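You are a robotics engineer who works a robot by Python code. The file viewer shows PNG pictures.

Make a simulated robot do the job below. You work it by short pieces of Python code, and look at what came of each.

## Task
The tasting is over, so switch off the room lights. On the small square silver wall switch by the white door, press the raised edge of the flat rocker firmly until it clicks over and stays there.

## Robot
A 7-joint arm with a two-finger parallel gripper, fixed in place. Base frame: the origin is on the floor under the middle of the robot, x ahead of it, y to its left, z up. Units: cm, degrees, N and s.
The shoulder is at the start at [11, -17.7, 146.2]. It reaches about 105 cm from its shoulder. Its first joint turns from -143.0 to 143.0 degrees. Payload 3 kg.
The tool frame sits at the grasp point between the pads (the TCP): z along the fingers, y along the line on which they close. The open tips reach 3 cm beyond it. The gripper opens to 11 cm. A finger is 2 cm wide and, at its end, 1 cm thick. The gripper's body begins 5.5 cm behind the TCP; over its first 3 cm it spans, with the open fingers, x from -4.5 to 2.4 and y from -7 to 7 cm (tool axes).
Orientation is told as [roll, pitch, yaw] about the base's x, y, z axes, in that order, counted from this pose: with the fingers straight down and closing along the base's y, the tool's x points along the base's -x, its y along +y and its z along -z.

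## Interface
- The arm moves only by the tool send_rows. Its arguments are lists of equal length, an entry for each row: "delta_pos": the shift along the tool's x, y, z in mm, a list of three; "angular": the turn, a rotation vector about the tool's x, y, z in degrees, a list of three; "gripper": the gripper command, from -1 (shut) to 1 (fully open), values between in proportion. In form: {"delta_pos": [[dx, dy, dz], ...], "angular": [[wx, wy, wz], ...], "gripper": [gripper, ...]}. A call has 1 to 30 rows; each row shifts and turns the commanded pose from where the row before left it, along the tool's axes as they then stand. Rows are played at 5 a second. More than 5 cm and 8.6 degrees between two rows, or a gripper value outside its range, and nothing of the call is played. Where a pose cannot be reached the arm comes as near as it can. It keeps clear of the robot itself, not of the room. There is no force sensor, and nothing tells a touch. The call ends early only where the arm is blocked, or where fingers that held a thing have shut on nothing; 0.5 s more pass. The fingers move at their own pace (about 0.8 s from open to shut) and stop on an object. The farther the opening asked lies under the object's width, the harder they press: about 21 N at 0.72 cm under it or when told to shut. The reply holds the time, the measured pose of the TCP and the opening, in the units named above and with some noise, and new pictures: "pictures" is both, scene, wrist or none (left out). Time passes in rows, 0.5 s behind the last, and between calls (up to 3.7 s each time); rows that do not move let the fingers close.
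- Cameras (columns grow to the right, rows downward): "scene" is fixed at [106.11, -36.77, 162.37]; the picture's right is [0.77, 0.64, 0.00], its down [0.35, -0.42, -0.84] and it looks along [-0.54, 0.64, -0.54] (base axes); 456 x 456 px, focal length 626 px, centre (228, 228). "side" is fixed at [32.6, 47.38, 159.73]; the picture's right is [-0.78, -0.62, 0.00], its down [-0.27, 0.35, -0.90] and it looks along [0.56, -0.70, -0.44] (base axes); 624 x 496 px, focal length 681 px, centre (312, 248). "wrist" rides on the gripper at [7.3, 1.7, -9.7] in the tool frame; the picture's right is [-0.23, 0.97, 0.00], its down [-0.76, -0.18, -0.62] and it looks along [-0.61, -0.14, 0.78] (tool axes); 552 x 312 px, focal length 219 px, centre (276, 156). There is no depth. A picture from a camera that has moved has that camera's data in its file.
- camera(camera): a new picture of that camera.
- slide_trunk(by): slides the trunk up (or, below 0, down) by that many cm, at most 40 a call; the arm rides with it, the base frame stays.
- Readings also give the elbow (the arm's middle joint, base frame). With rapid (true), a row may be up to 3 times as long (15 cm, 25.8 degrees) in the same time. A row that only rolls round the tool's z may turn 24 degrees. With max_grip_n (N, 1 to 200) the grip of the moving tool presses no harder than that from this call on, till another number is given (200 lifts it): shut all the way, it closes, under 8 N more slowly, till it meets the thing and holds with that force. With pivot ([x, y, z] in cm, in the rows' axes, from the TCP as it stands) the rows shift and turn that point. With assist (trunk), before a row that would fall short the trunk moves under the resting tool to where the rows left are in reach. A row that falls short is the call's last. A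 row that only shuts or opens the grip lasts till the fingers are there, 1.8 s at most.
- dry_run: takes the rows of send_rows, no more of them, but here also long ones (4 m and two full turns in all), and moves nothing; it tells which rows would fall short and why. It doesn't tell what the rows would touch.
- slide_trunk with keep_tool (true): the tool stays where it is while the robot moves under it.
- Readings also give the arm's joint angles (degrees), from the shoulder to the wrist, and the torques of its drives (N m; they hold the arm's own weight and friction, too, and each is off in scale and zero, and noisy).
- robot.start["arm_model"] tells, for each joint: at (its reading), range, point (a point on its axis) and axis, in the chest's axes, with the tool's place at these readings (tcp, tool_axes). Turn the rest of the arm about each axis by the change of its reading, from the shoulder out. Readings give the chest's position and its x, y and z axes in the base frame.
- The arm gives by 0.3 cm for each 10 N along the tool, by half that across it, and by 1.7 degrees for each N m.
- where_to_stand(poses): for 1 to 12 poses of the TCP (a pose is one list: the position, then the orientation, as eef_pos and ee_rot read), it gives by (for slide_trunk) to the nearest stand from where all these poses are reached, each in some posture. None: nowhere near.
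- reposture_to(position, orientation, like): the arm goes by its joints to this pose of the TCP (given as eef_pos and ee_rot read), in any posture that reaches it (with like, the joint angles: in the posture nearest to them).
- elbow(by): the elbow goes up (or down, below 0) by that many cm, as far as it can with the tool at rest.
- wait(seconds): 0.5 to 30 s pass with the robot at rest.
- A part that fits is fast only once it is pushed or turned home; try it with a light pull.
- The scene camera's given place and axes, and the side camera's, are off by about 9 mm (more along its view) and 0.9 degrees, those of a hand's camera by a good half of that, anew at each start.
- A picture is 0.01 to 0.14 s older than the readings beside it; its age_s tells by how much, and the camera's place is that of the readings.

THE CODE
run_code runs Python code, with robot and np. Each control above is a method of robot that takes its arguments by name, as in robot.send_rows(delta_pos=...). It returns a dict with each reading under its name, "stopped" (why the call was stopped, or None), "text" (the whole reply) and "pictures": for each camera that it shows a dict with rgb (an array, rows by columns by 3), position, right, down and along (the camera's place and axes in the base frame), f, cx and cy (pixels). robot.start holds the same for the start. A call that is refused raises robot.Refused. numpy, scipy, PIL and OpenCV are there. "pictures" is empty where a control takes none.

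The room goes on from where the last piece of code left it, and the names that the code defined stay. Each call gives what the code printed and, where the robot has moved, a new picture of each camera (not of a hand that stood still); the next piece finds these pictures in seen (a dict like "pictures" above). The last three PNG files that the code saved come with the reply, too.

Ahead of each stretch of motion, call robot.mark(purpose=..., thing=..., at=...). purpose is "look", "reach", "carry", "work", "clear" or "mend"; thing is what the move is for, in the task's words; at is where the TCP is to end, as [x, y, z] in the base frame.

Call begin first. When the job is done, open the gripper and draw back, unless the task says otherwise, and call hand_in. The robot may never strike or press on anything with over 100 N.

Request:
begin()

```text
The code runs in /workdir/runs/start0.
time: 0.0
eef_pos: [68.94, -12.6, 120.8]
ee_rot: [0.1, 0.0, 0.0]
width: 10.99
joint angles: [53.4, 36.4, -36.3, 6.0, 21.0, -39.4, 28.6]
joint torques: [0.83, 8.13, 3.22, 2.91, -0.01, 0.0, 0.07]
elbow: [49.39, -22.62, 140.93]
trunk travel left (down, up): [-76.9, 12.1]
chest position: [0.22, -0.22, 137.63]
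chest axes: [[1.0, 0.0, -0.0021], [0.0, 1.0, 0.0017], [0.0021, -0.0017, 1.0]]
at 0 s; pictures: scene, wrist, side
```

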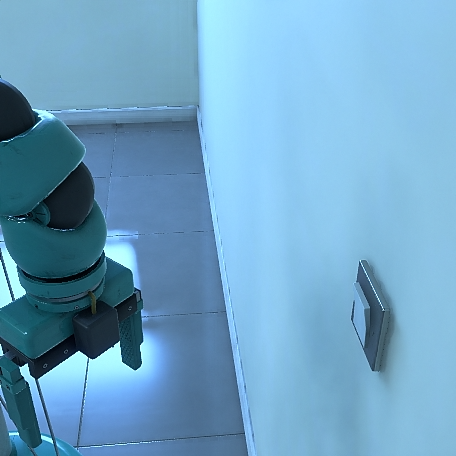

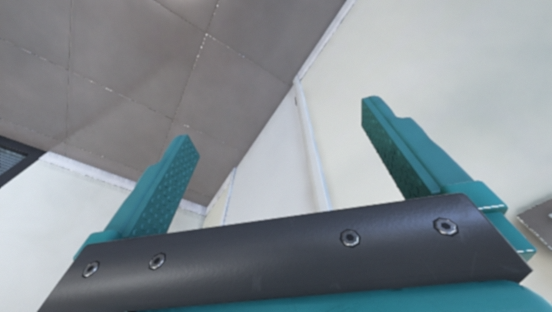

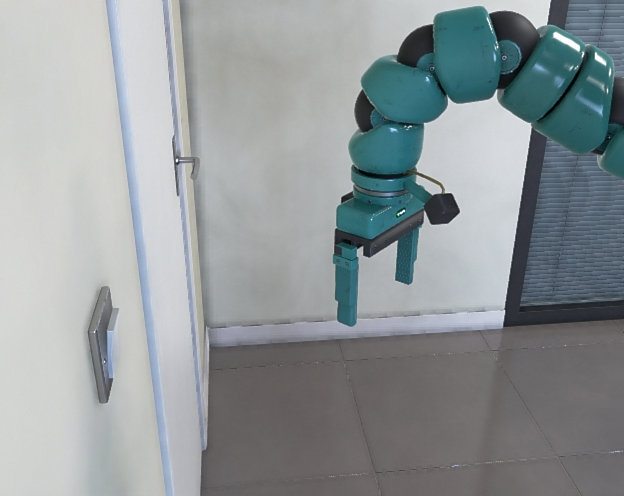

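```python
from PIL import Image
import cv2
S=robot.start
print(S.keys())
print(S['arm_model'])
P=S['pictures']
for k,v in P.items():
    print(k,{a:b for a,b in v.items() if a!='rgb'})
def crop(rgb,x0,y0,x1,y1,s,name):
    im=Image.fromarray(np.asarray(rgb).astype(np.uint8)).crop((x0,y0,x1,y1)).resize(((x1-x0)*s,(y1-y0)*s),Image.BICUBIC); im.save(name)
def avg(cam,n=6):
    ims=[robot.camera(camera=cam)['pictures'][cam] for i in range(n)]
    d=dict(ims[0]); d['rgb']=np.mean([np.asarray(i['rgb'],float) for i in ims],0); return d
sc=avg('scene'); sd=avg('side')
crop(sc['rgb'],330,250,410,380,8,'sc.png')
crop(sd['rgb'],70,280,150,410,8,'sd.png')
```

```text
dict_keys(['stopped', 'text', 'time', 'eef_pos', 'ee_rot', 'width', 'joint angles', 'joint torques', 'elbow', 'trunk travel left (down, up)', 'chest position', 'chest axes', 'pictures', 'arm_model'])
{'at': [53.35, 36.45, -36.28, 6.0, 20.97, -39.43, 28.56], 'range': [[-141.0, 141.0], [-24.0, 37.0], [-36.0, 36.0], [-17.0, 37.0], [-164.0, 164.0], [-39.0, 39.0], [-172.0, 172.0]], 'point': [[10.69, -17.48, 8.56], [16.75, -25.6, -7.07], [26.47, -32.2, -3.14], [49.53, -22.36, 3.25], [54.56, -19.62, 6.35], [68.4, -12.11, 2.89], [68.42, -12.12, -3.11]], 'axis': [[0.0021, -0.0017, -1.0], [-2.407, -1.7907, -0.0021], [0.3993, -0.5345, -1.8855], [1.1842, -3.6027, 1.272], [0.7721, 0.4217, 0.4755], [1.4331, -2.6356, 0.0104], [0.0033, -0.0021, -1.0]], 'slides': [False, False, False, False, False, False, False], 'tcp': [68.46, -12.15, -16.61], 'tool_axes': [[-1.0, 0.0005, -0.0033], [0.0005, 1.0, -0.0021], [0.0033, -0.0021, -1.0]]}
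scene {'position': array([106.11, -36.77, 162.37]), 'right': array([0.7664, 0.6423, 0.    ]), 'down': array([ 0.3487, -0.4161, -0.8398]), 'along': array([-0.5394,  0.6437, -0.5429]), 'f': 626.4, 'cx': 228.0, 'cy': 228.0, 'age_s': 0.034}
wrist {'position': array([ 61.64, -10.68, 130.43]), 'right': array([2.287e-01, 9.735e-01, 7.000e-04]), 'down': array([ 0.7618, -0.1794,  0.6224]), 'along': array([ 0.606 , -0.1419, -0.7827]), 'f': 219.3, 'cx': 276.0, 'cy': 156.0, 'age_s': 0.025}
side {'position': array([ 32.6 ,  47.38, 159.73]), 'right': array([-0.7842, -0.6205,  0.    ]), 'down': array([-0.2748,  0.3473, -0.8966]), 'along': array([ 0.5563, -0.7031, -0.4428]), 'f': 681.4, 'cx': 312.0, 'cy': 248.0, 'age_s': 0.06}
at 0 s; pictures: sc.png, sd.png
```

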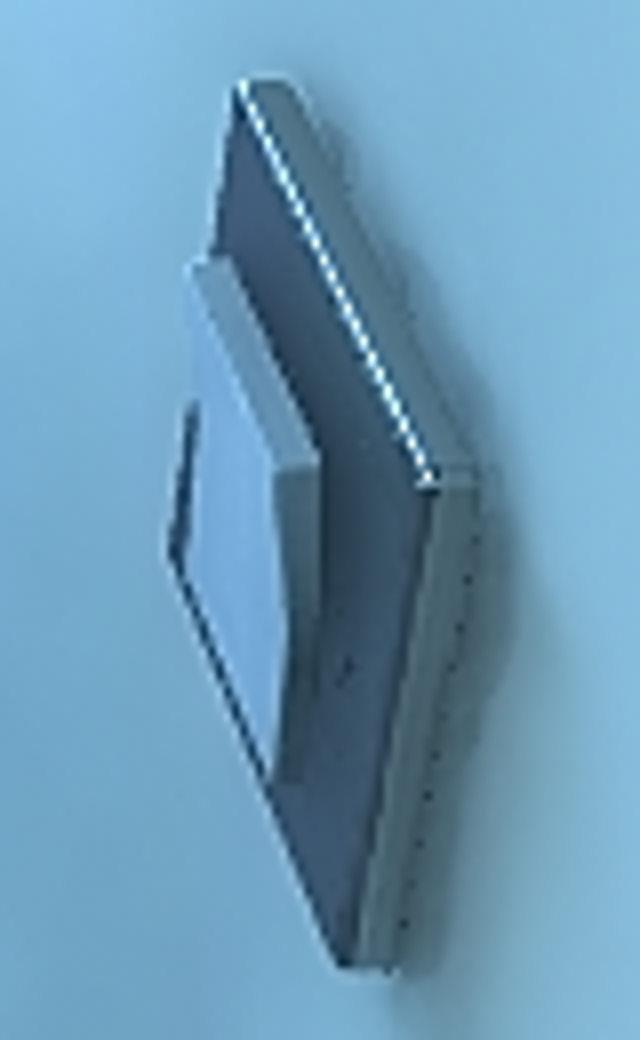

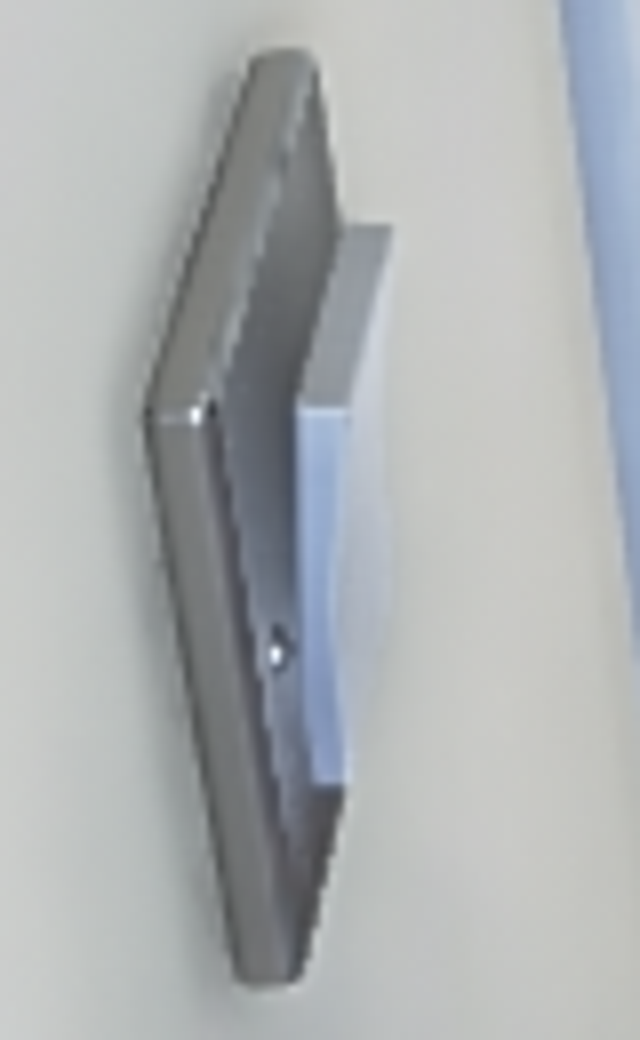

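```python
def ray(c,u,v):
    d=c['along']+c['right']*(u-c['cx'])/c['f']+c['down']*(v-c['cy'])/c['f']; return np.array(c['position'],float),d/np.linalg.norm(d)
def proj(c,p):
    q=np.array(p,float)-c['position']; z=q@c['along']; return np.array([c['cx']+c['f']*(q@c['right'])/z,c['cy']+c['f']*(q@c['down'])/z])
def tri(*rs):
    A=np.zeros((3,3));b=np.zeros(3)
    for o,d in rs:
        M=np.eye(3)-np.outer(d,d);A+=M;b+=M@o
    p=np.linalg.solve(A,b)
    return p,[np.linalg.norm(np.cross(p-o,d)) for o,d in rs]
a=lambda x,y:(330+x/8,250+y/8)
b=lambda x,y:(70+x/8,280+y/8)
pairs={'plTL':(a(240,85),b(208,410)),'plTR':(a(432,487),b(314,55)),'plBL':(a(168,555),b(297,982)),
'rTL':(a(188,266),b(348,408)),'rTR':(a(275,470),b(392,227)),'rTLb':(a(228,258),b(300,406)),'rTRb':(a(320,462),b(345,226))}
for k,(p,q) in pairs.items():
    X,e=tri(ray(sc,*p),ray(sd,*q)); print(k,X.round(2),np.round(e,2))
def onz(c,u,v,z=0):
    o,d=ray(c,u,v); return o+d*(z-o[2])/d[2]
print(onz(sc,197,121),onz(sc,247,455),onz(sd,209,346),onz(sd,201,490))
crop(sc['rgb'],0,260,170,456,5,'sc.png')
crop(sd['rgb'],320,180,470,340,6,'sd.png')
tcp=np.array(S['eef_pos'])
for s in(1,-1):
  for dx in (-1,1):
    for dy in (5.5,6.5):
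      p=tcp+[dx,s*dy,-3]; print(p,((proj(sc,p)-[0,260])*5).round(),((proj(sd,p)-[320,180])*6).round())
```

```text
plTL [ 82.44  15.95 122.8 ] [1.42 1.42]
plTR [ 88.51   9.91 122.9 ] [1.37 1.37]
plBL [ 82.4   15.98 114.24] [1.45 1.45]
rTL [ 83.16  13.59 121.38] [1.38 1.38]
rTR [ 86.2   10.58 121.44] [1.39 1.39]
rTLb [ 83.52  14.03 121.46] [1.4 1.4]
rTRb [ 86.58  11.03 121.51] [1.4 1.4]
[-152.77812846  240.85622933    0.        ] [31.40806179 61.42861928  0.        ] [ 210.08861894 -108.88748279    0.        ] [155.65601576 -53.0616039    0.        ]
[ 67.94  -7.1  117.8 ] [640. 417.] [277. 887.]
[ 67.94  -6.1  117.8 ] [676. 391.] [247. 910.]
[ 69.94  -7.1  117.8 ] [708. 462.] [190. 851.]
[ 69.94  -6.1  117.8 ] [744. 435.] [159. 873.]
[ 67.94 -18.1  117.8 ] [188. 742.] [579. 657.]
[ 67.94 -19.1  117.8 ] [142. 775.] [603. 639.]
[ 69.94 -18.1  117.8 ] [256. 798.] [495. 628.]
[ 69.94 -19.1  117.8 ] [209. 833.] [520. 610.]
at 0 s; pictures: sc.png, sd.png
```

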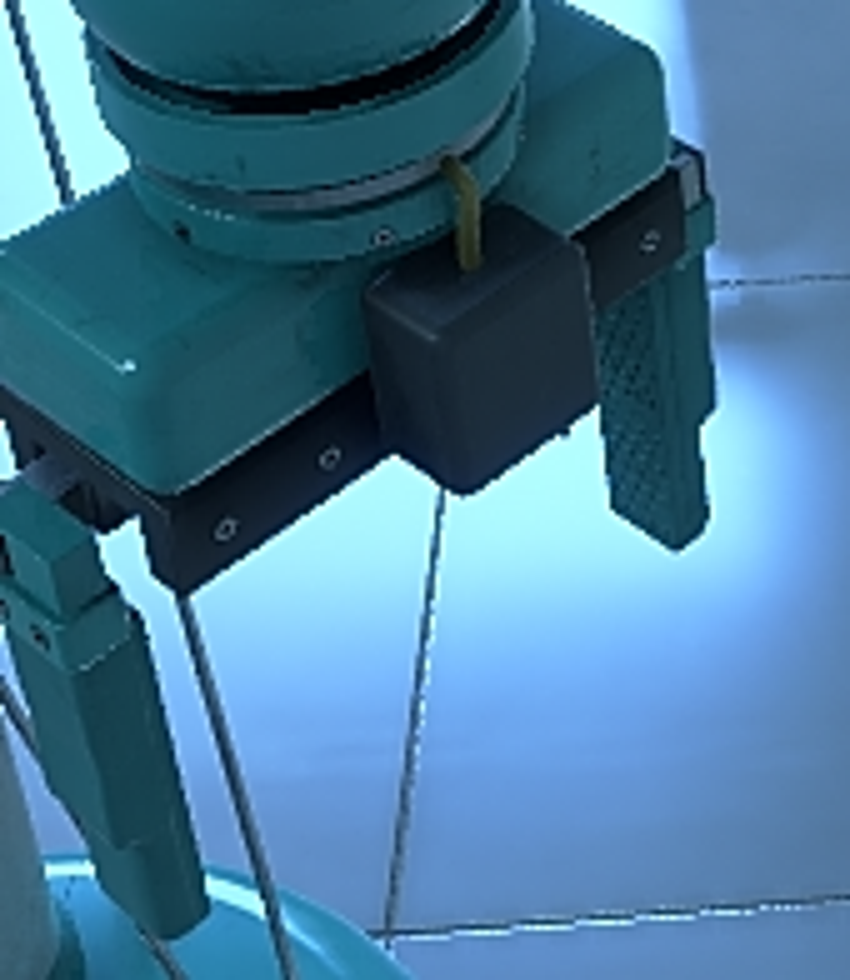

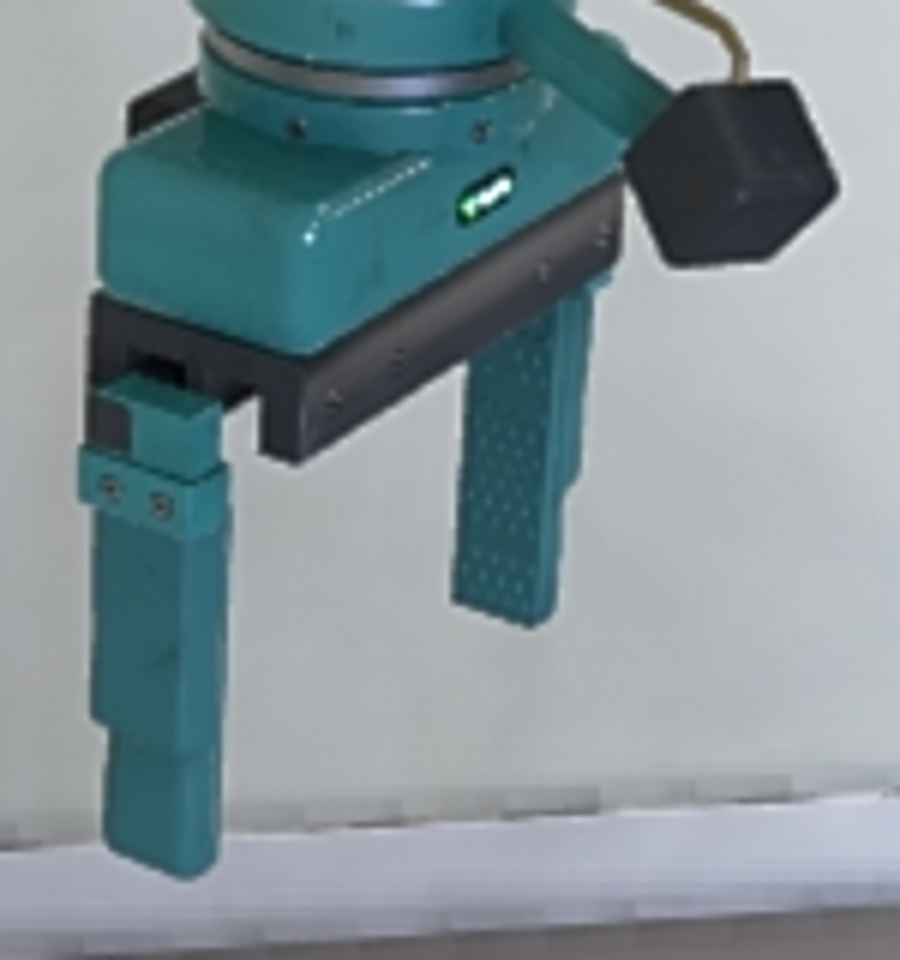

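```python
from scipy.optimize import least_squares
from scipy.spatial.transform import Rotation as Rot
wr=avg('wrist')
crop(wr['rgb'],470,170,552,280,8,'wr.png')
crop(sd['rgb'],0,0,624,496,2,'sd.png')
crop(sc['rgb'],0,0,456,456,2,'sc.png')
def adj(c,x):
    d=dict(c);R=Rot.from_rotvec(np.radians(x[3:6])).as_matrix()
    d['position']=np.array(c['position'])+x[:3]
    for k in('right','down','along'): d[k]=R@c[k]
    return d
a5=lambda x,y:np.array((x/5,260+y/5)); b6=lambda x,y:np.array((320+x/6,180+y/6))
Z=117.8
known=[('sc',(67.94,-7.1,Z),a5(612,510)),('sc',(69.94,-7.1,Z),a5(677,553)),('sc',(69.94,-6.1,Z),a5(711,530)),
('sc',(69.94,-18.1,Z),a5(211,912)),('sc',(69.94,-19.1,Z),a5(167,944)),('sc',(67.94,-19.1,Z),a5(102,890)),
('sd',(67.94,-7.1,Z),b6(219,865)),('sd',(67.94,-6.1,Z),b6(189,886)),('sd',(69.94,-6.1,Z),b6(103,850)),
('sd',(67.94,-18.1,Z),b6(535,630)),('sd',(69.94,-18.1,Z),b6(451,602)),('sd',(67.94,-19.1,Z),b6(557,614))]
def swpts(y):
    c=y[:3];th=np.radians(y[3]);n=np.array([np.cos(th),np.sin(th),0]);L=np.array([-n[1],n[0],0]);U=np.array([0,0,1.])
    hw,hh,rw,rh,rd=y[4:9]
    return {'plTL':c+L*hw+U*hh,'plTR':c-L*hw+U*hh,'plBL':c+L*hw-U*hh,'plBR':c-L*hw-U*hh,'rTL':c+L*rw+U*rh-n*rd,'rTR':c-L*rw+U*rh-n*rd,'rTLb':c+L*rw+U*(rh+.05),'rTRb':c-L*rw+U*(rh+.05)}
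def res(x):
    C={'sc':adj(sc,x[:6]),'sd':adj(sd,x[6:12])}
    r=list(x[:3]/.6)+list(x[3:6]/.6)+list(x[6:9]/.6)+list(x[9:12]/.6)
    for c,p,uv in known: r+=list((proj(C[c],p)-uv)/.7)
    W=swpts(x[12:])
    for k,(p,q) in pairs.items():
        r+=list((proj(C['sc'],W[k])-p)/.7)+list((proj(C['sd'],W[k])-q)/.7)
    r+=list((proj(C['sc'],W['plBR'])-a(345,965))/.7)
    return np.array(r)
x0=np.r_[np.zeros(12),85.5,13,118.5,45,4.3,4.3,2.1,2.8,.6]
o=least_squares(res,x0);print(o.x.round(2),o.cost)
print(np.sqrt(np.diag(np.linalg.inv(o.jac.T@o.jac))).round(2))
for k,v in swpts(o.x[12:]).items(): print(k,v.round(2),proj(wr,v).round(1))
```

```text
[-1.4000e-01  8.2000e-01  3.9000e-01  4.2000e-01  8.4000e-01 -5.7000e-01
  1.7000e-01 -1.3400e+00 -1.0800e+00 -3.2000e-01  6.9000e-01  7.0000e-02
  8.4040e+01  1.3390e+01  1.1913e+02  4.5000e+01  4.2700e+00  4.1300e+00
  2.1100e+00  2.6600e+00  9.0000e-01] 91.79300084269201
[0.32 0.3  0.32 0.3  0.31 0.27 0.38 0.29 0.39 0.24 0.37 0.26 0.13 0.15
 0.13 0.4  0.05 0.04 0.04 0.05 0.04]
plTL [ 81.02  16.41 123.26] [775.9 244.3]
plTR [ 87.06  10.37 123.26] [595.8 291.4]
plBL [ 81.02  16.41 115.  ] [614.  159.3]
plBR [ 87.06  10.37 115.  ] [511.4 209.6]
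rTL [ 81.91  14.24 121.8 ] [684.6 235.2]
rTR [ 84.9   11.25 121.8 ] [605.7 259.9]
rTLb [ 82.55  14.88 121.85] [688.6 239.5]
rTRb [ 85.54  11.89 121.85] [610.3 263.4]
at 0 s; pictures: wr.png, sd.png, sc.png
```

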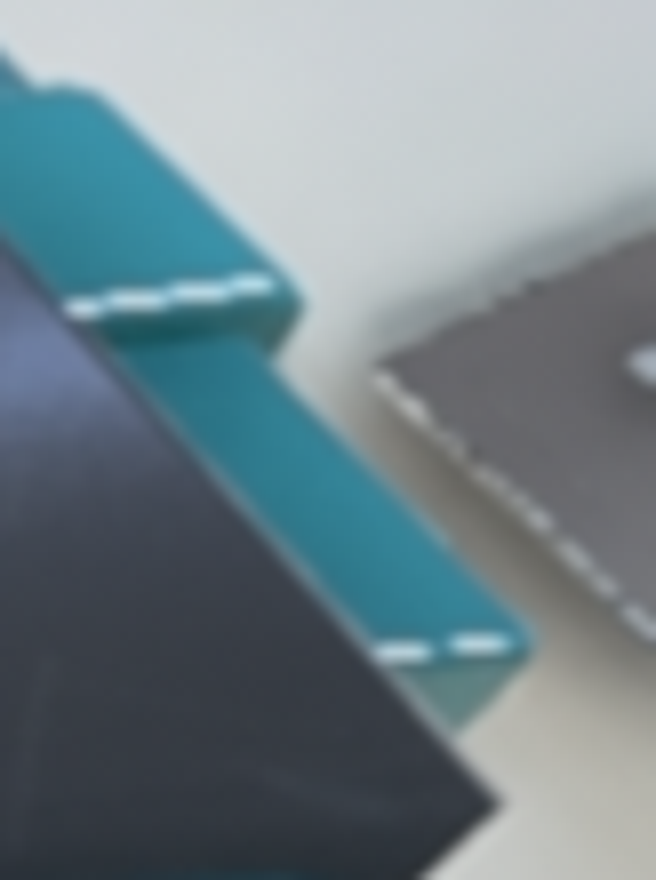

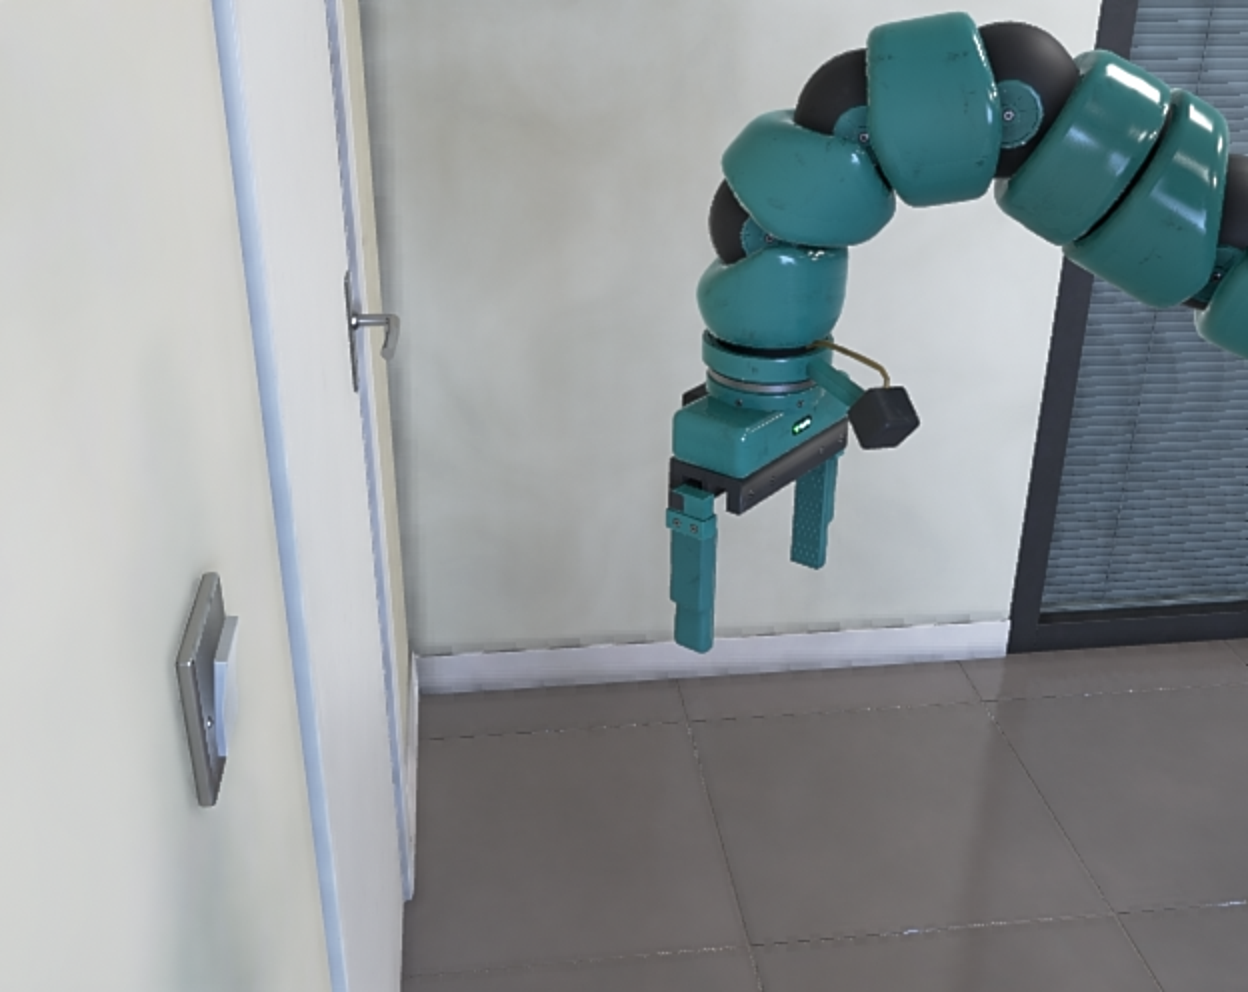

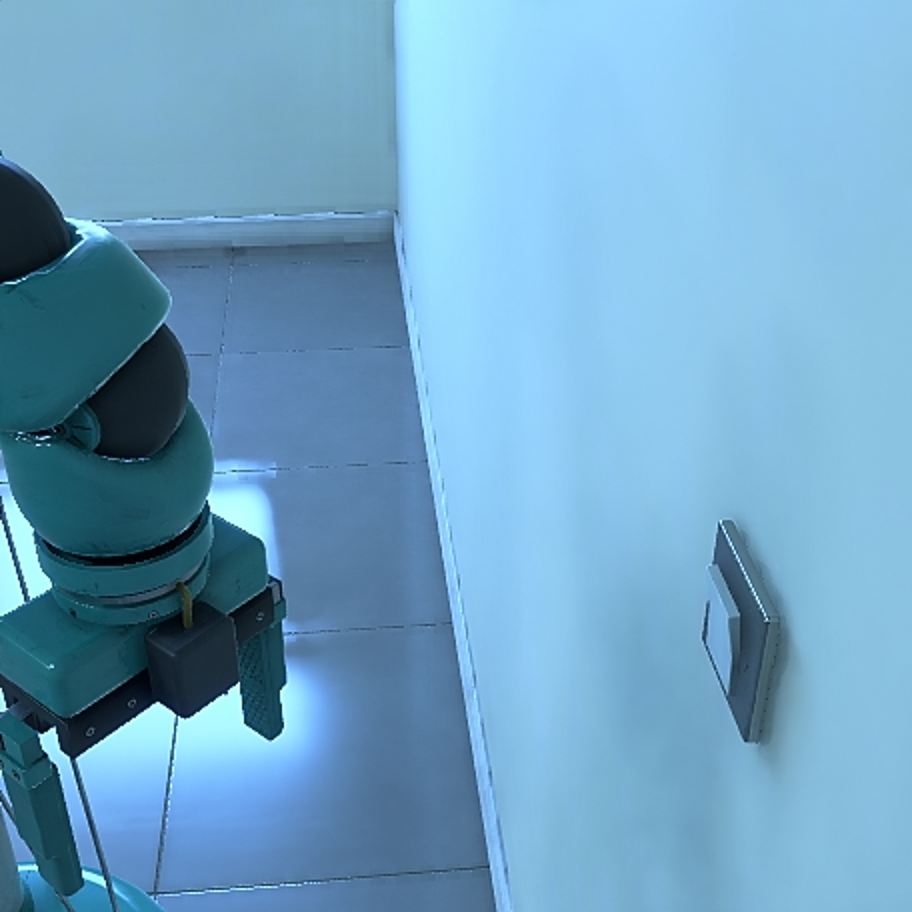

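```python
np.set_printoptions(suppress=True,linewidth=160)
print(o.fun.round(1))
R0=np.diag([-1.,1,-1])
def Rof(rpy): return Rot.from_euler('xyz',rpy,degrees=True).as_matrix()@R0
def rows_from(poses,p,R,grips):
    dp=[];an=[]
    for q,Q in poses:
        dp.append((R.T@(q-p)*10).tolist()); an.append(np.degrees(Rot.from_matrix(R.T@Q).as_rotvec()).tolist()); p,R=q,Q
    return dict(delta_pos=dp,angular=an,gripper=[float(g) for g in grips])
def path(p,R,q,Q,N,ease=True):
    w=Rot.from_matrix(R.T@Q).as_rotvec(); out=[]
    for i in range(1,N+1):
        t=i/N; s=t*t*(3-2*t) if ease else t
        out.append((p+(q-p)*s,R@Rot.from_rotvec(w*s).as_matrix()))
    return out
n=np.array([1,1,0])/2**.5; U=np.array([0,0,1.]); L=np.array([-1,1,0])/2**.5
press=np.array([83.5,12.85,121.2])
p0=np.array(S['eef_pos']);Rs=Rof(S['ee_rot'])
for tilt in(10,15,20,30):
    Q=Rof([0,-(90-tilt),45]); q=press-n*4.5-Q@np.array([-1,0,3.])
    N=17
    ps=path(p0,Rs,q,Q,N)+path(q,Q,q+n*6,Q,4,False)
    r=rows_from(ps,p0,Rs,[-1]*len(ps))
    print(tilt,q.round(2),max(np.linalg.norm(r['angular'],axis=1)),robot.dry_run(**r)['text'])
```

```text
[-0.2  1.4  0.6  0.7  1.4 -1.   0.3 -2.2 -1.8 -0.5  1.1  0.1 -1.6  0.5 -0.6  1.1  0.1 -0.4  1.5 -0.7  0.5  0.6 -0.5 -0.9  0.4 -0.7  0.1 -0.2 -0.5 -0.6 -0.5
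  0.9 -0.4  0.3  0.4  0.3 -3.2 -0.2  3.2  0.3 -3.6 -0.9  3.6 -1.2 -0.8 -1.1  2.6 -0.9  0.1  0.5 -0.1  0.5  0.4 -0.3  0.6  0.2  4.8  0.7 -5.3  0.9  4.8 -0.3
 -4.1  0.4 -1.9  1.2]
10 [ 78.11   7.46 120.74] 7.9200069156479165 would fall short: row 2, 3, 4, 5, 6, 7, 8, 9, 10, 11, 12, 13, 14, 15, 16 (row 2: joint 2, 3, 6 at its end (1 is at the shoulder); short by 0.8 cm and 3.0 degrees; another posture of the arm reaches the last pose; with assist the robot looks for a place from which the rows are in reach)
15 [ 78.09   7.44 121.01] 7.552608245738473 would fall short: row 2, 3, 4, 5, 6, 7, 8, 9, 10, 11, 12, 13, 14, 15, 16 (row 2: joint 2, 3, 6 at its end (1 is at the shoulder); short by 0.7 cm and 3.0 degrees; another posture of the arm reaches the last pose; with assist the robot looks for a place from which the rows are in reach)
20 [ 78.08   7.43 121.29] 7.191788049426801 would fall short: row 2, 3, 4, 5, 6, 7, 8, 9, 10, 11, 12, 13, 14, 15, 16 (row 2: joint 2, 3, 6 at its end (1 is at the shoulder); short by 0.7 cm and 3.0 degrees; another posture of the arm reaches the last pose; with assist the robot looks for a place from which the rows are in reach)
30 [ 78.13   7.48 121.83] 6.494404962499113 would fall short: row 2, 3, 4, 5, 6, 7, 8, 9, 10, 11, 12, 13, 14, 15 (row 2: joint 2, 3, 6 at its end (1 is at the shoulder); short by 0.6 cm and 2.0 degrees; another posture of the arm reaches the last pose; with assist the robot looks for a place from which the rows are in reach)
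at 0 s; pictures: scene, wrist, side
```

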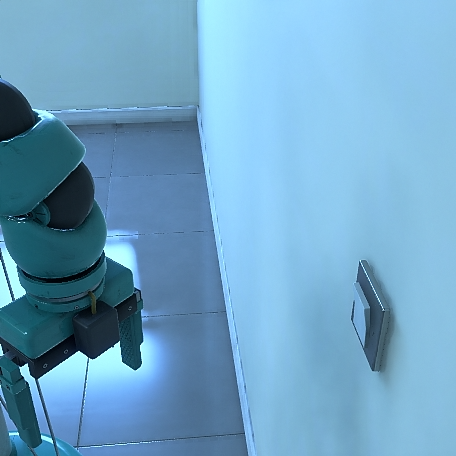

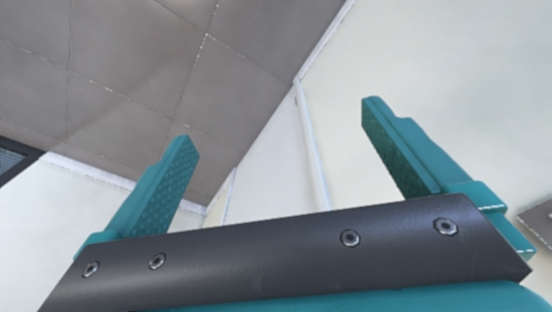

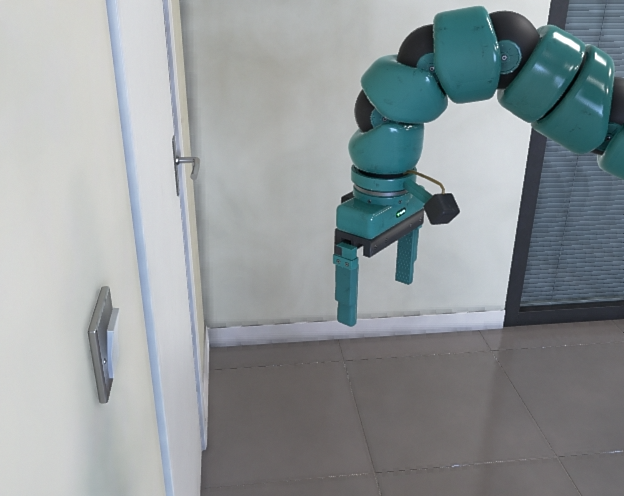

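```python
def swpts(y):
    c=y[:3];th=np.radians(y[3]);n=np.array([np.cos(th),np.sin(th),0]);L=np.array([-n[1],n[0],0]);U=np.array([0,0,1.])
    hw,hh,rw,rh,rd,rdb,rh2,rd2=y[4:12]
    return {'plTL':c+L*hw+U*hh,'plTR':c-L*hw+U*hh,'plBL':c+L*hw-U*hh,'plBR':c-L*hw-U*hh,'rTL':c+L*rw+U*rh-n*rd,'rTR':c-L*rw+U*rh-n*rd,'rTLb':c+L*rw+U*(rh+.07)-n*rdb,'rTRb':c-L*rw+U*(rh+.07)-n*rdb,
    'rBL':c+L*rw-U*rh2-n*rd2,'rBR':c-L*rw-U*rh2-n*rd2}
def res(x):
    C={'sc':adj(sc,x[:6]),'sd':adj(sd,x[6:12])}
    r=list(x[:3]/.6)+list(x[3:6]/.6)+list(x[6:9]/.6)+list(x[9:12]/.6)
    for c,p,uv in known: r+=list((proj(C[c],p)-uv)/.7)
    W=swpts(x[12:])
    for k,(p,q) in pairs.items():
        r+=list((proj(C['sc'],W[k])-p)/.7)+list((proj(C['sd'],W[k])-q)/.7)
    r+=list((proj(C['sc'],W['plBR'])-a(350,965))/.7)
    r+=list((proj(C['sc'],W['rBR'])-a(272,785))/.7)+list((proj(C['sd'],W['rBL'])-b(346,783))/.7)
    return np.array(r)
x0=np.r_[np.zeros(12),85.5,13,118.5,45,4.3,4.3,2.1,2.8,1,.5,2.8,.5]
o=least_squares(res,x0);print(o.x.round(2),o.cost)
for k,v in swpts(o.x[12:]).items(): print(k,v.round(2),proj(wr,v).round(1))
def path2(p,R,q,Q,N,back,lag=0):
    w=Rot.from_matrix(R.T@Q).as_rotvec(); out=[]; off=np.array([0,0,-back])
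    A=p+R@off;B=q+Q@off
    for i in range(1,N+1):
        t=i/N; s=t*t*(3-2*t); Rm=R@Rot.from_rotvec(w*s**(1+lag)).as_matrix()
        out.append((A+(B-A)*s-Rm@off,Rm))
    return out
for tilt in(20,30):
  for back,lag in((20,0),(20,.5),(30,0),(0,.7),(10,.7)):
    Q=Rof([0,-(90-tilt),45]); q=press-n*4.5-Q@np.array([-1,0,3.])
    ps=path2(p0,Rs,q,Q,18,back,lag)
    gap=min((press-(pp+RR@[0,0,3]))@n for pp,RR in ps)
    ps=ps+path(q,Q,q+n*6,Q,4,False)
    r=rows_from(ps,p0,Rs,[-1]*len(ps))
    print(tilt,back,lag,round(gap,1),max(np.linalg.norm(r['angular'],axis=1)).round(1),robot.dry_run(**r)['text'])
```

```text
[ -0.55   0.8    0.73   0.48   0.29  -0.52   0.14  -1.41  -1.04  -0.2    0.58   0.02  84.13  13.59 119.22  45.46   4.21   4.14   2.11   2.74   1.14   0.58
   2.78   0.5 ] 16.59443741733414
plTL [ 81.13  16.55 123.37] [779.8 246.5]
plTR [ 87.13  10.64 123.37] [600.7 292.8]
plBL [ 81.13  16.55 115.08] [616.  160.5]
plBR [ 87.13  10.64 115.08] [514.4 210.2]
rTL [ 81.83  14.26 121.96] [689.5 236.6]
rTR [ 84.84  11.3  121.96] [609.2 261.5]
rTLb [ 82.22  14.66 122.03] [692.9 239.8]
rTRb [ 85.23  11.7  122.03] [612.8 264.2]
rBL [ 82.27  14.72 116.44] [601.2 183.1]
rBR [ 85.28  11.75 116.44] [546.4 208.4]
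20 20 0 4.8 6.8 would fall short: row 2, 3, 4, 5, 6, 7, 8, 9, 10, 11, 12, 13, 14, 15, 16 (row 2: joint 3, 6 at its end (1 is at the shoulder); short by 0.6 cm and 2.0 degrees; another posture of the arm reaches the last pose; with assist the robot looks for a place from which the rows are in reach)
20 20 0.5 4.8 7.9 would fall short: row 2, 3, 4, 5, 6, 7, 8, 9, 10, 11, 12, 13, 14, 15, 16, 17 (row 2: joint 2, 3, 6 at its end (1 is at the shoulder); short by 0.4 cm and 1.0 degrees; another posture of the arm reaches the last pose; with assist the robot looks for a place from which the rows are in reach)
20 30 0 4.8 6.8 would fall short: row 2, 3, 4, 5, 6, 7, 8, 9, 10, 11, 12, 13 (row 2: joint 3, 6 at its end (1 is at the shoulder); short by 0.6 cm and 2.0 degrees; another posture of the arm reaches the last pose; with assist the robot looks for a place from which the rows are in reach)
20 0 0.7 4.8 8.3 would fall short: row 8, 9, 10, 11, 12, 13, 14, 15, 16, 17 (row 8: joint 3, 6 at its end (1 is at the shoulder); short by 1.9 cm and 6.0 degrees; another posture of the arm reaches the last pose; with assist the robot looks for a place from which the rows are in reach)
20 10 0.7 4.8 8.3 would fall short: row 5, 6, 7, 8, 9, 10, 11, 12, 13, 14, 15, 16, 17 (row 5: joint 3, 6 at its end (1 is at the shoulder); short by 1.3 cm and 3.0 degrees; another posture of the arm reaches the last pose; with assist the robot looks for a place from which the rows are in reach)
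30 20 0 5.0 6.1 would fall short: row 2, 3, 4, 5, 6, 7, 8, 9, 10 (row 2: joint 3, 6 at its end (1 is at the shoulder); short by 0.4 cm and 1.0 degrees; another posture of the arm reaches the last pose; with assist the robot looks for a place from which the rows are in reach)
30 20 0.5 5.0 7.1 would fall short: row 3, 4, 5, 6, 7, 8, 9, 10, 11, 12, 13 (row 3: joint 2, 3, 6 at its end (1 is at the shoulder); short by 0.7 cm and 1.0 degrees; another posture of the arm reaches the last pose; with assist the robot looks for a place from which the rows are in reach)
30 30 0 5.0 6.1 would fall short: row 3, 4, 5, 6, 7 (row 3: joint 3, 6 at its end (1 is at the shoulder); short by 1.2 cm and 3.0 degrees; another posture of the arm reaches the last pose; with assist the robot looks for a place from which the rows are in reach)
30 0 0.7 5.0 7.5 would fall short: row 9, 10, 11, 12, 13 (row 9: joint 3, 6 at its end (1 is at the shoulder); short by 0.9 cm and 3.0 degrees; another posture of the arm reaches the last pose; with assist the robot looks for a place from which the rows are in reach)
30 10 0.7 5.0 7.5 would fall short: row 6, 7, 8, 9, 10, 11, 12, 13, 14, 15, 17 (row 6: joint 3, 6 at its end (1 is at the shoulder); short by 1.2 cm and 3.0 degrees; another posture of the arm reaches the last pose; with assist the robot looks for a place from which the rows are in reach)
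at 0 s; pictures: scene, wrist, side
```

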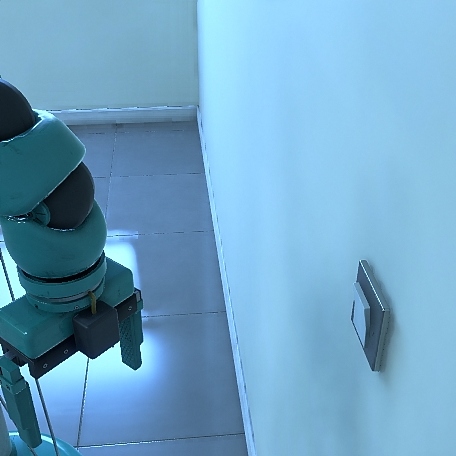

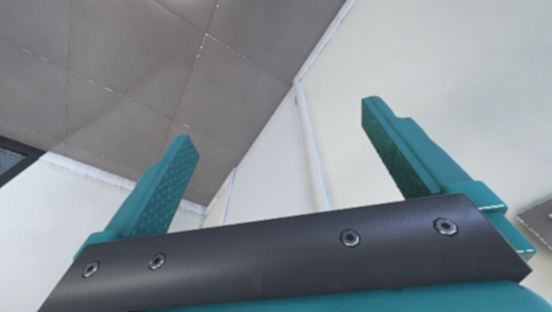

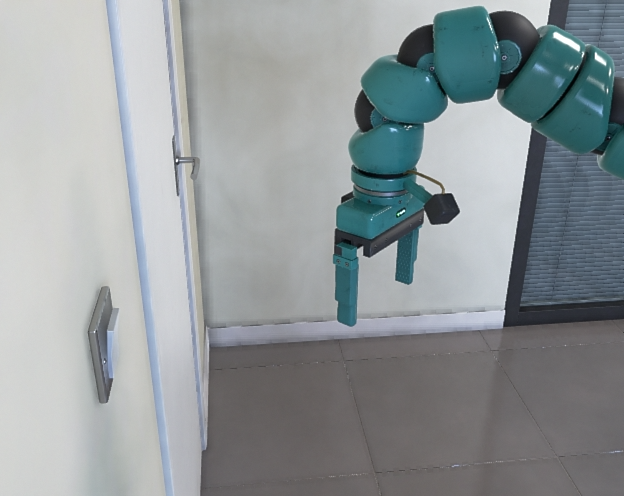

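```python
M=S['arm_model'];q0=np.array(M['at']);rng=np.array(M['range'])
Cp=np.array(S['chest position']);Ca=np.array(S['chest axes']).T
def fk(j):
    p=np.array(M['tcp']);R=np.array(M['tool_axes']).T
    for i in range(6,-1,-1):
        T=Rot.from_rotvec(np.array(M['axis'][i])*np.radians(j[i]-q0[i])).as_matrix();c=np.array(M['point'][i])
        p=c+T@(p-c);R=T@R
    return Cp+Ca@p,Ca@R
gain=np.linalg.norm(M['axis'],axis=1)
def ik(p,R,j0,m=2):
    f=lambda j:np.r_[(fk(j)[0]-p)*10,np.degrees(Rot.from_matrix(R.T@fk(j)[1]).as_rotvec())*5,(j-j0)*gain*.02]
    s=least_squares(f,np.clip(j0,rng[:,0]+m+.1,rng[:,1]-m-.1),bounds=(rng[:,0]+m,rng[:,1]-m));return s.x,np.linalg.norm(s.fun[:6])
th=np.radians(45.3);n=np.array([np.cos(th),np.sin(th),0]);L=np.array([-n[1],n[0],0])
press=np.array([83.4,12.85,121.25])
cands={}
for tilt in(15,20,25,30,35):
  for yaw in (45,35):
    Q=Rof([0,-(90-tilt),yaw]); q=press-n*4-Q@np.array([-1,0,3.])
    j,e=ik(q,Q,q0)
    N=18;ps=[]
    pe,Re=fk(j)
    for i in range(1,N+1):
        t=i/N;s=t*t*(3-2*t);pp,RR=fk(q0+(j-q0)*s)
        ps.append((pp+(p0-fk(q0)[0])*(1-s)+(q-pe)*s,RR@Rot.from_rotvec(Rot.from_matrix(Re.T@Q).as_rotvec()*s).as_matrix()))
    gap=min((press-(pp+RR@[0,0,3]))@n for pp,RR in ps)
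    cands[tilt,yaw]=ps
    r=rows_from(ps+path(q,Q,q+n*5.5,Q,4,False),p0,Rs,[-1]*(N+4))
    print(tilt,yaw,j.round(0),round(e,2),round(gap,1),ps[8][0].round(1),robot.dry_run(**r)['text'][:170])
```

```text
15 45 [ 47.  27. -34.  -3.  81.  -7. -95.] 1.61 4.3 [ 70.4   6.1 119.8] would fall short: row 3, 4, 5, 6, 7, 8, 9 (row 3: joint 3, 6 at its end (1 is at the shoulder); short by 1.1 cm and 4.0 degrees; another posture of the arm reaches the la
15 35 [ 42.  30. -34.  -3.  69.  -3. -73.] 16.45 4.1 [ 72.1   6.1 119.5] would fall short: row 3, 4, 5, 6, 7, 8, 9, 10, 11, 12, 13, 14, 15, 16, 17, 18, 19, 20, 21 (row 3: joint 3, 6 at its end (1 is at the shoulder); short by 2.0 cm and 6.0 de
20 45 [ 45.  31. -34.  -2.  63.  -8. -65.] 0.15 4.3 [ 72.4   3.2 118.8] would fall short: row 3 (row 3: joint 3, 6 at its end (1 is at the shoulder); short by 0.9 cm and 3.0 degrees; another posture of the arm reaches the last pose; with assi
20 35 [ 41.  33. -34.  -5.  69.  -4. -63.] 6.7 4.3 [ 72.1   5.3 119.1] would fall short: row 3, 4, 5, 6, 7, 8, 9, 10, 11, 12, 13, 14, 15, 16, 17, 18, 19, 20, 21, 22 (row 3: joint 3, 6 at its end (1 is at the shoulder); short by 1.8 cm and 6.
25 45 [ 43.  34. -34.  -2.  51. -10. -45.] 0.07 4.4 [ 73.6   1.3 118.7] would fall short: row 3, 6, 7 (row 3: joint 3, 6 at its end (1 is at the shoulder); short by 0.8 cm and 3.0 degrees; another posture of the arm reaches the last pose; wit
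25 35 [ 40.  35. -33.  -7.  82.  -5. -73.] 0.15 4.3 [ 70.6   6.3 119.5] would fall short: row 3, 4, 5, 6, 7, 8, 9, 10, 11, 12, 13, 14, 15, 16, 17, 18, 19, 20 (row 3: joint 3, 6 at its end (1 is at the shoulder); short by 1.9 cm and 6.0 degree
30 45 [ 42.  35. -34.  -1.  41. -13. -32.] 0.65 4.5 [ 74.2  -0.1 119.1] would fall short: row 3, 6, 8 (row 3: joint 3, 6 at its end (1 is at the shoulder); short by 1.0 cm and 3.0 degrees; another posture of the arm reaches the last pose; wit
30 35 [ 37.  35. -34.  -1.  25. -11. -11.] 25.56 4.5 [ 75.2  -0.8 119.2] would fall short: row 3, 5, 6, 7, 8, 9, 10, 11, 12 (row 3: joint 3, 6 at its end (1 is at the shoulder); short by 1.3 cm and 3.0 degrees; another posture of the arm reach
35 45 [ 41.  35. -34.   1.  32. -16. -22.] 2.51 4.6 [ 74.6  -1.2 119.6] would fall short: row 4, 8 (row 4: joint 3, 6 at its end (1 is at the shoulder); short by 1.6 cm and 5.0 degrees; another posture of the arm reaches the last pose; with a
35 35 [ 36.  35. -34.   1.  18. -15.  -4.] 24.1 4.6 [ 75.1  -1.7 119.7] would fall short: row 3, 5, 6, 7, 8, 9, 10 (row 3: joint 3, 6 at its end (1 is at the shoulder); short by 1.2 cm and 3.0 degrees; another posture of the arm reaches the l
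at 0 s; pictures: scene, wrist, side
```

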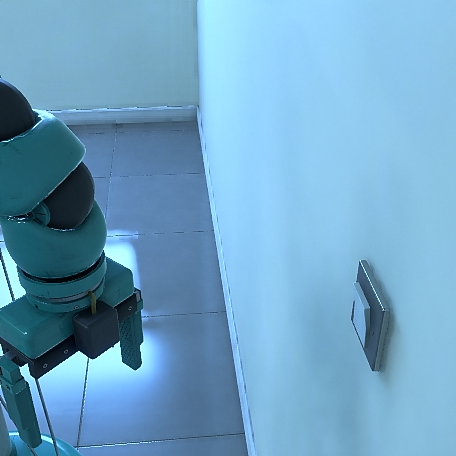

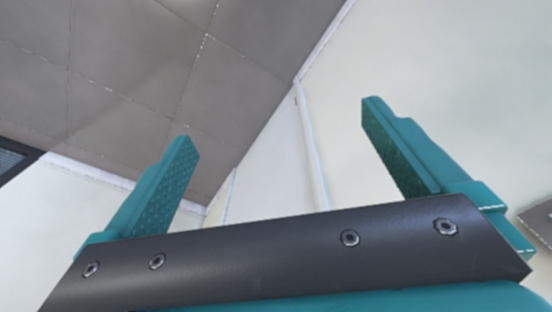

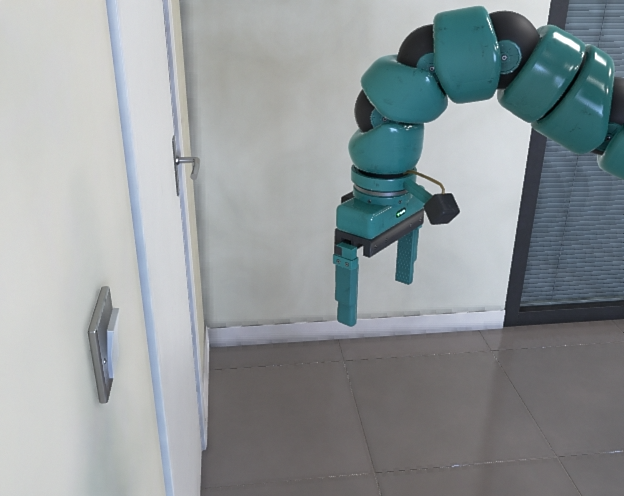

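```python
def plan(tilt,yaw,bump,N=16,stand=4):
    Q=Rof([0,-(90-tilt),yaw]); q=press-n*stand-Q@np.array([-1,0,3.])
    j,e=ik(q,Q,q0);pe,Re=fk(j);ps=[]
    for i in range(1,N+1):
        t=i/N;s=t*t*(3-2*t);bb=6.75*s*(1-s)**2
        pp,RR=fk(q0+(j-q0)*s+np.array(bump)*bb)
        ps.append((pp+(p0-fk(q0)[0])*(1-s)+(q-pe)*s,RR@Rot.from_rotvec(Rot.from_matrix(Re.T@Q).as_rotvec()*s).as_matrix()))
    return ps,q,Q
for tilt,yaw in((20,45.3),(25,45.3),(25,49)):
  for bump in([0,-1,2,0,0,0,0],[-2,-1,3,0,-8,1,15],[-3,-1,5,0,-8,1,15],[0,0,2,0,-12,0,20]):
    ps,q,Q=plan(tilt,yaw,bump)
    gap=min((press-(pp+RR@[0,0,3]))@n for pp,RR in ps)
    r=rows_from(ps+path(q,Q,q+n*5.5,Q,4,False),p0,Rs,[-1]*(len(ps)+4))
    print(tilt,yaw,bump,round(gap,1),ps[7][0].round(1),np.linalg.norm(r['delta_pos'][:16],axis=1).sum().round(),np.linalg.norm(r['angular'],axis=1).max().round(1),robot.dry_run(**r)['text'][:130])
```

```text
20 45.3 [0, -1, 2, 0, 0, 0, 0] 4.3 [ 74.2   1.  118.7] 246.0 9.6 every row is in reach
20 45.3 [-2, -1, 3, 0, -8, 1, 15] 4.3 [ 76.7  -1.  117.7] 271.0 10.5 every row is in reach
20 45.3 [-3, -1, 5, 0, -8, 1, 15] 4.3 [ 78.3  -2.8 118.2] 290.0 10.6 every row is in reach
20 45.3 [0, 0, 2, 0, -12, 0, 20] 4.3 [ 76.5  -3.6 117.2] 296.0 11.7 every row is in reach
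25 45.3 [0, -1, 2, 0, 0, 0, 0] 4.4 [ 75.2  -0.9 118.7] 239.0 8.3 every row is in reach
25 45.3 [-2, -1, 3, 0, -8, 1, 15] 4.4 [ 77.8  -3.  118.3] 272.0 9.7 every row is in reach
25 45.3 [-3, -1, 5, 0, -8, 1, 15] 4.4 [ 79.2  -4.7 119. ] 297.0 10.0 every row is in reach
25 45.3 [0, 0, 2, 0, -12, 0, 20] 4.4 [ 77.7  -5.7 118.2] 300.0 11.0 every row is in reach
25 49 [0, -1, 2, 0, 0, 0, 0] 4.4 [ 75.4  -1.6 118.7] 238.0 8.3 every row is in reach
25 49 [-2, -1, 3, 0, -8, 1, 15] 4.4 [ 78.   -3.8 118.2] 274.0 10.0 every row is in reach
25 49 [-3, -1, 5, 0, -8, 1, 15] 4.4 [ 79.5  -5.6 118.8] 301.0 10.3 every row is in reach
25 49 [0, 0, 2, 0, -12, 0, 20] 4.4 [ 77.9  -6.5 118.2] 304.0 11.3 every row is in reach
at 0 s; pictures: scene, wrist, side
```

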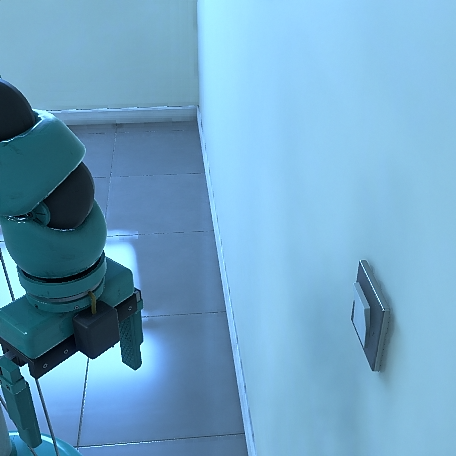

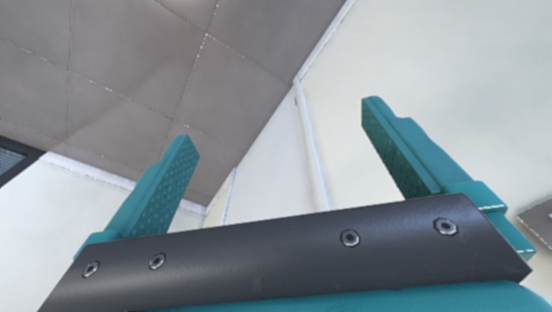

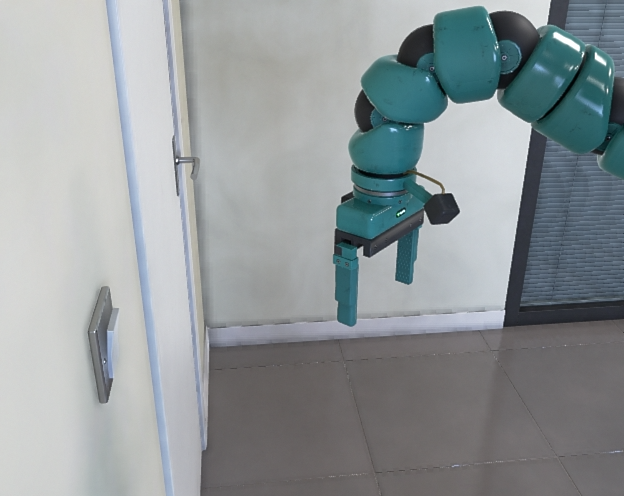

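```python
ps,q,Q=plan(25,45.3,[0,-1,2,0,0,0,0],N=17,stand=3)
r=rows_from(ps,p0,Rs,[-1]*len(ps))
d=robot.dry_run(**r)['text'];print(d,np.linalg.norm(r['angular'],axis=1).max())
if 'every row' in d:
    robot.mark(purpose='reach',thing='raised edge of the flat rocker on the silver wall switch',at=q.round(1).tolist())
    m=robot.send_rows(**r);print(m['text']);print(q)
    sc1=avg('scene',4);sd1=avg('side',4);wr1=avg('wrist',4)
    crop(sc1['rgb'],260,240,410,380,7,'sc.png')
    crop(sd1['rgb'],70,260,220,410,7,'sd.png')
    crop(wr1['rgb'],0,0,552,312,2,'wr.png')
```

```text
every row is in reach 7.524770811032313
time: 4.5
eef_pos: [79.03, 8.73, 121.56]
ee_rot: [-0.2, -64.6, 45.5]
width: 0.01
joint angles: [17.6, 15.4, -30.2, 20.9, -6.7, -28.3, -37.3]
joint torques: [0.58, 13.72, -5.0, 2.71, 1.5, 0.87, 0.14]
elbow: [45.82, -6.58, 119.28]
joints allow a turn about the tool's z of: [210.0, -150.0]
trunk travel left (down, up): [-76.9, 12.1]
chest position: [0.23, -0.04, 137.63]
chest axes: [[1.0, 0.0, -0.002], [0.0, 1.0, 0.0009], [0.002, -0.0009, 1.0]]
[ 79.08007216   8.48459545 121.611547  ]
at 4 s; pictures: scene, wrist, side, sc.png, sd.png, wr.png
```

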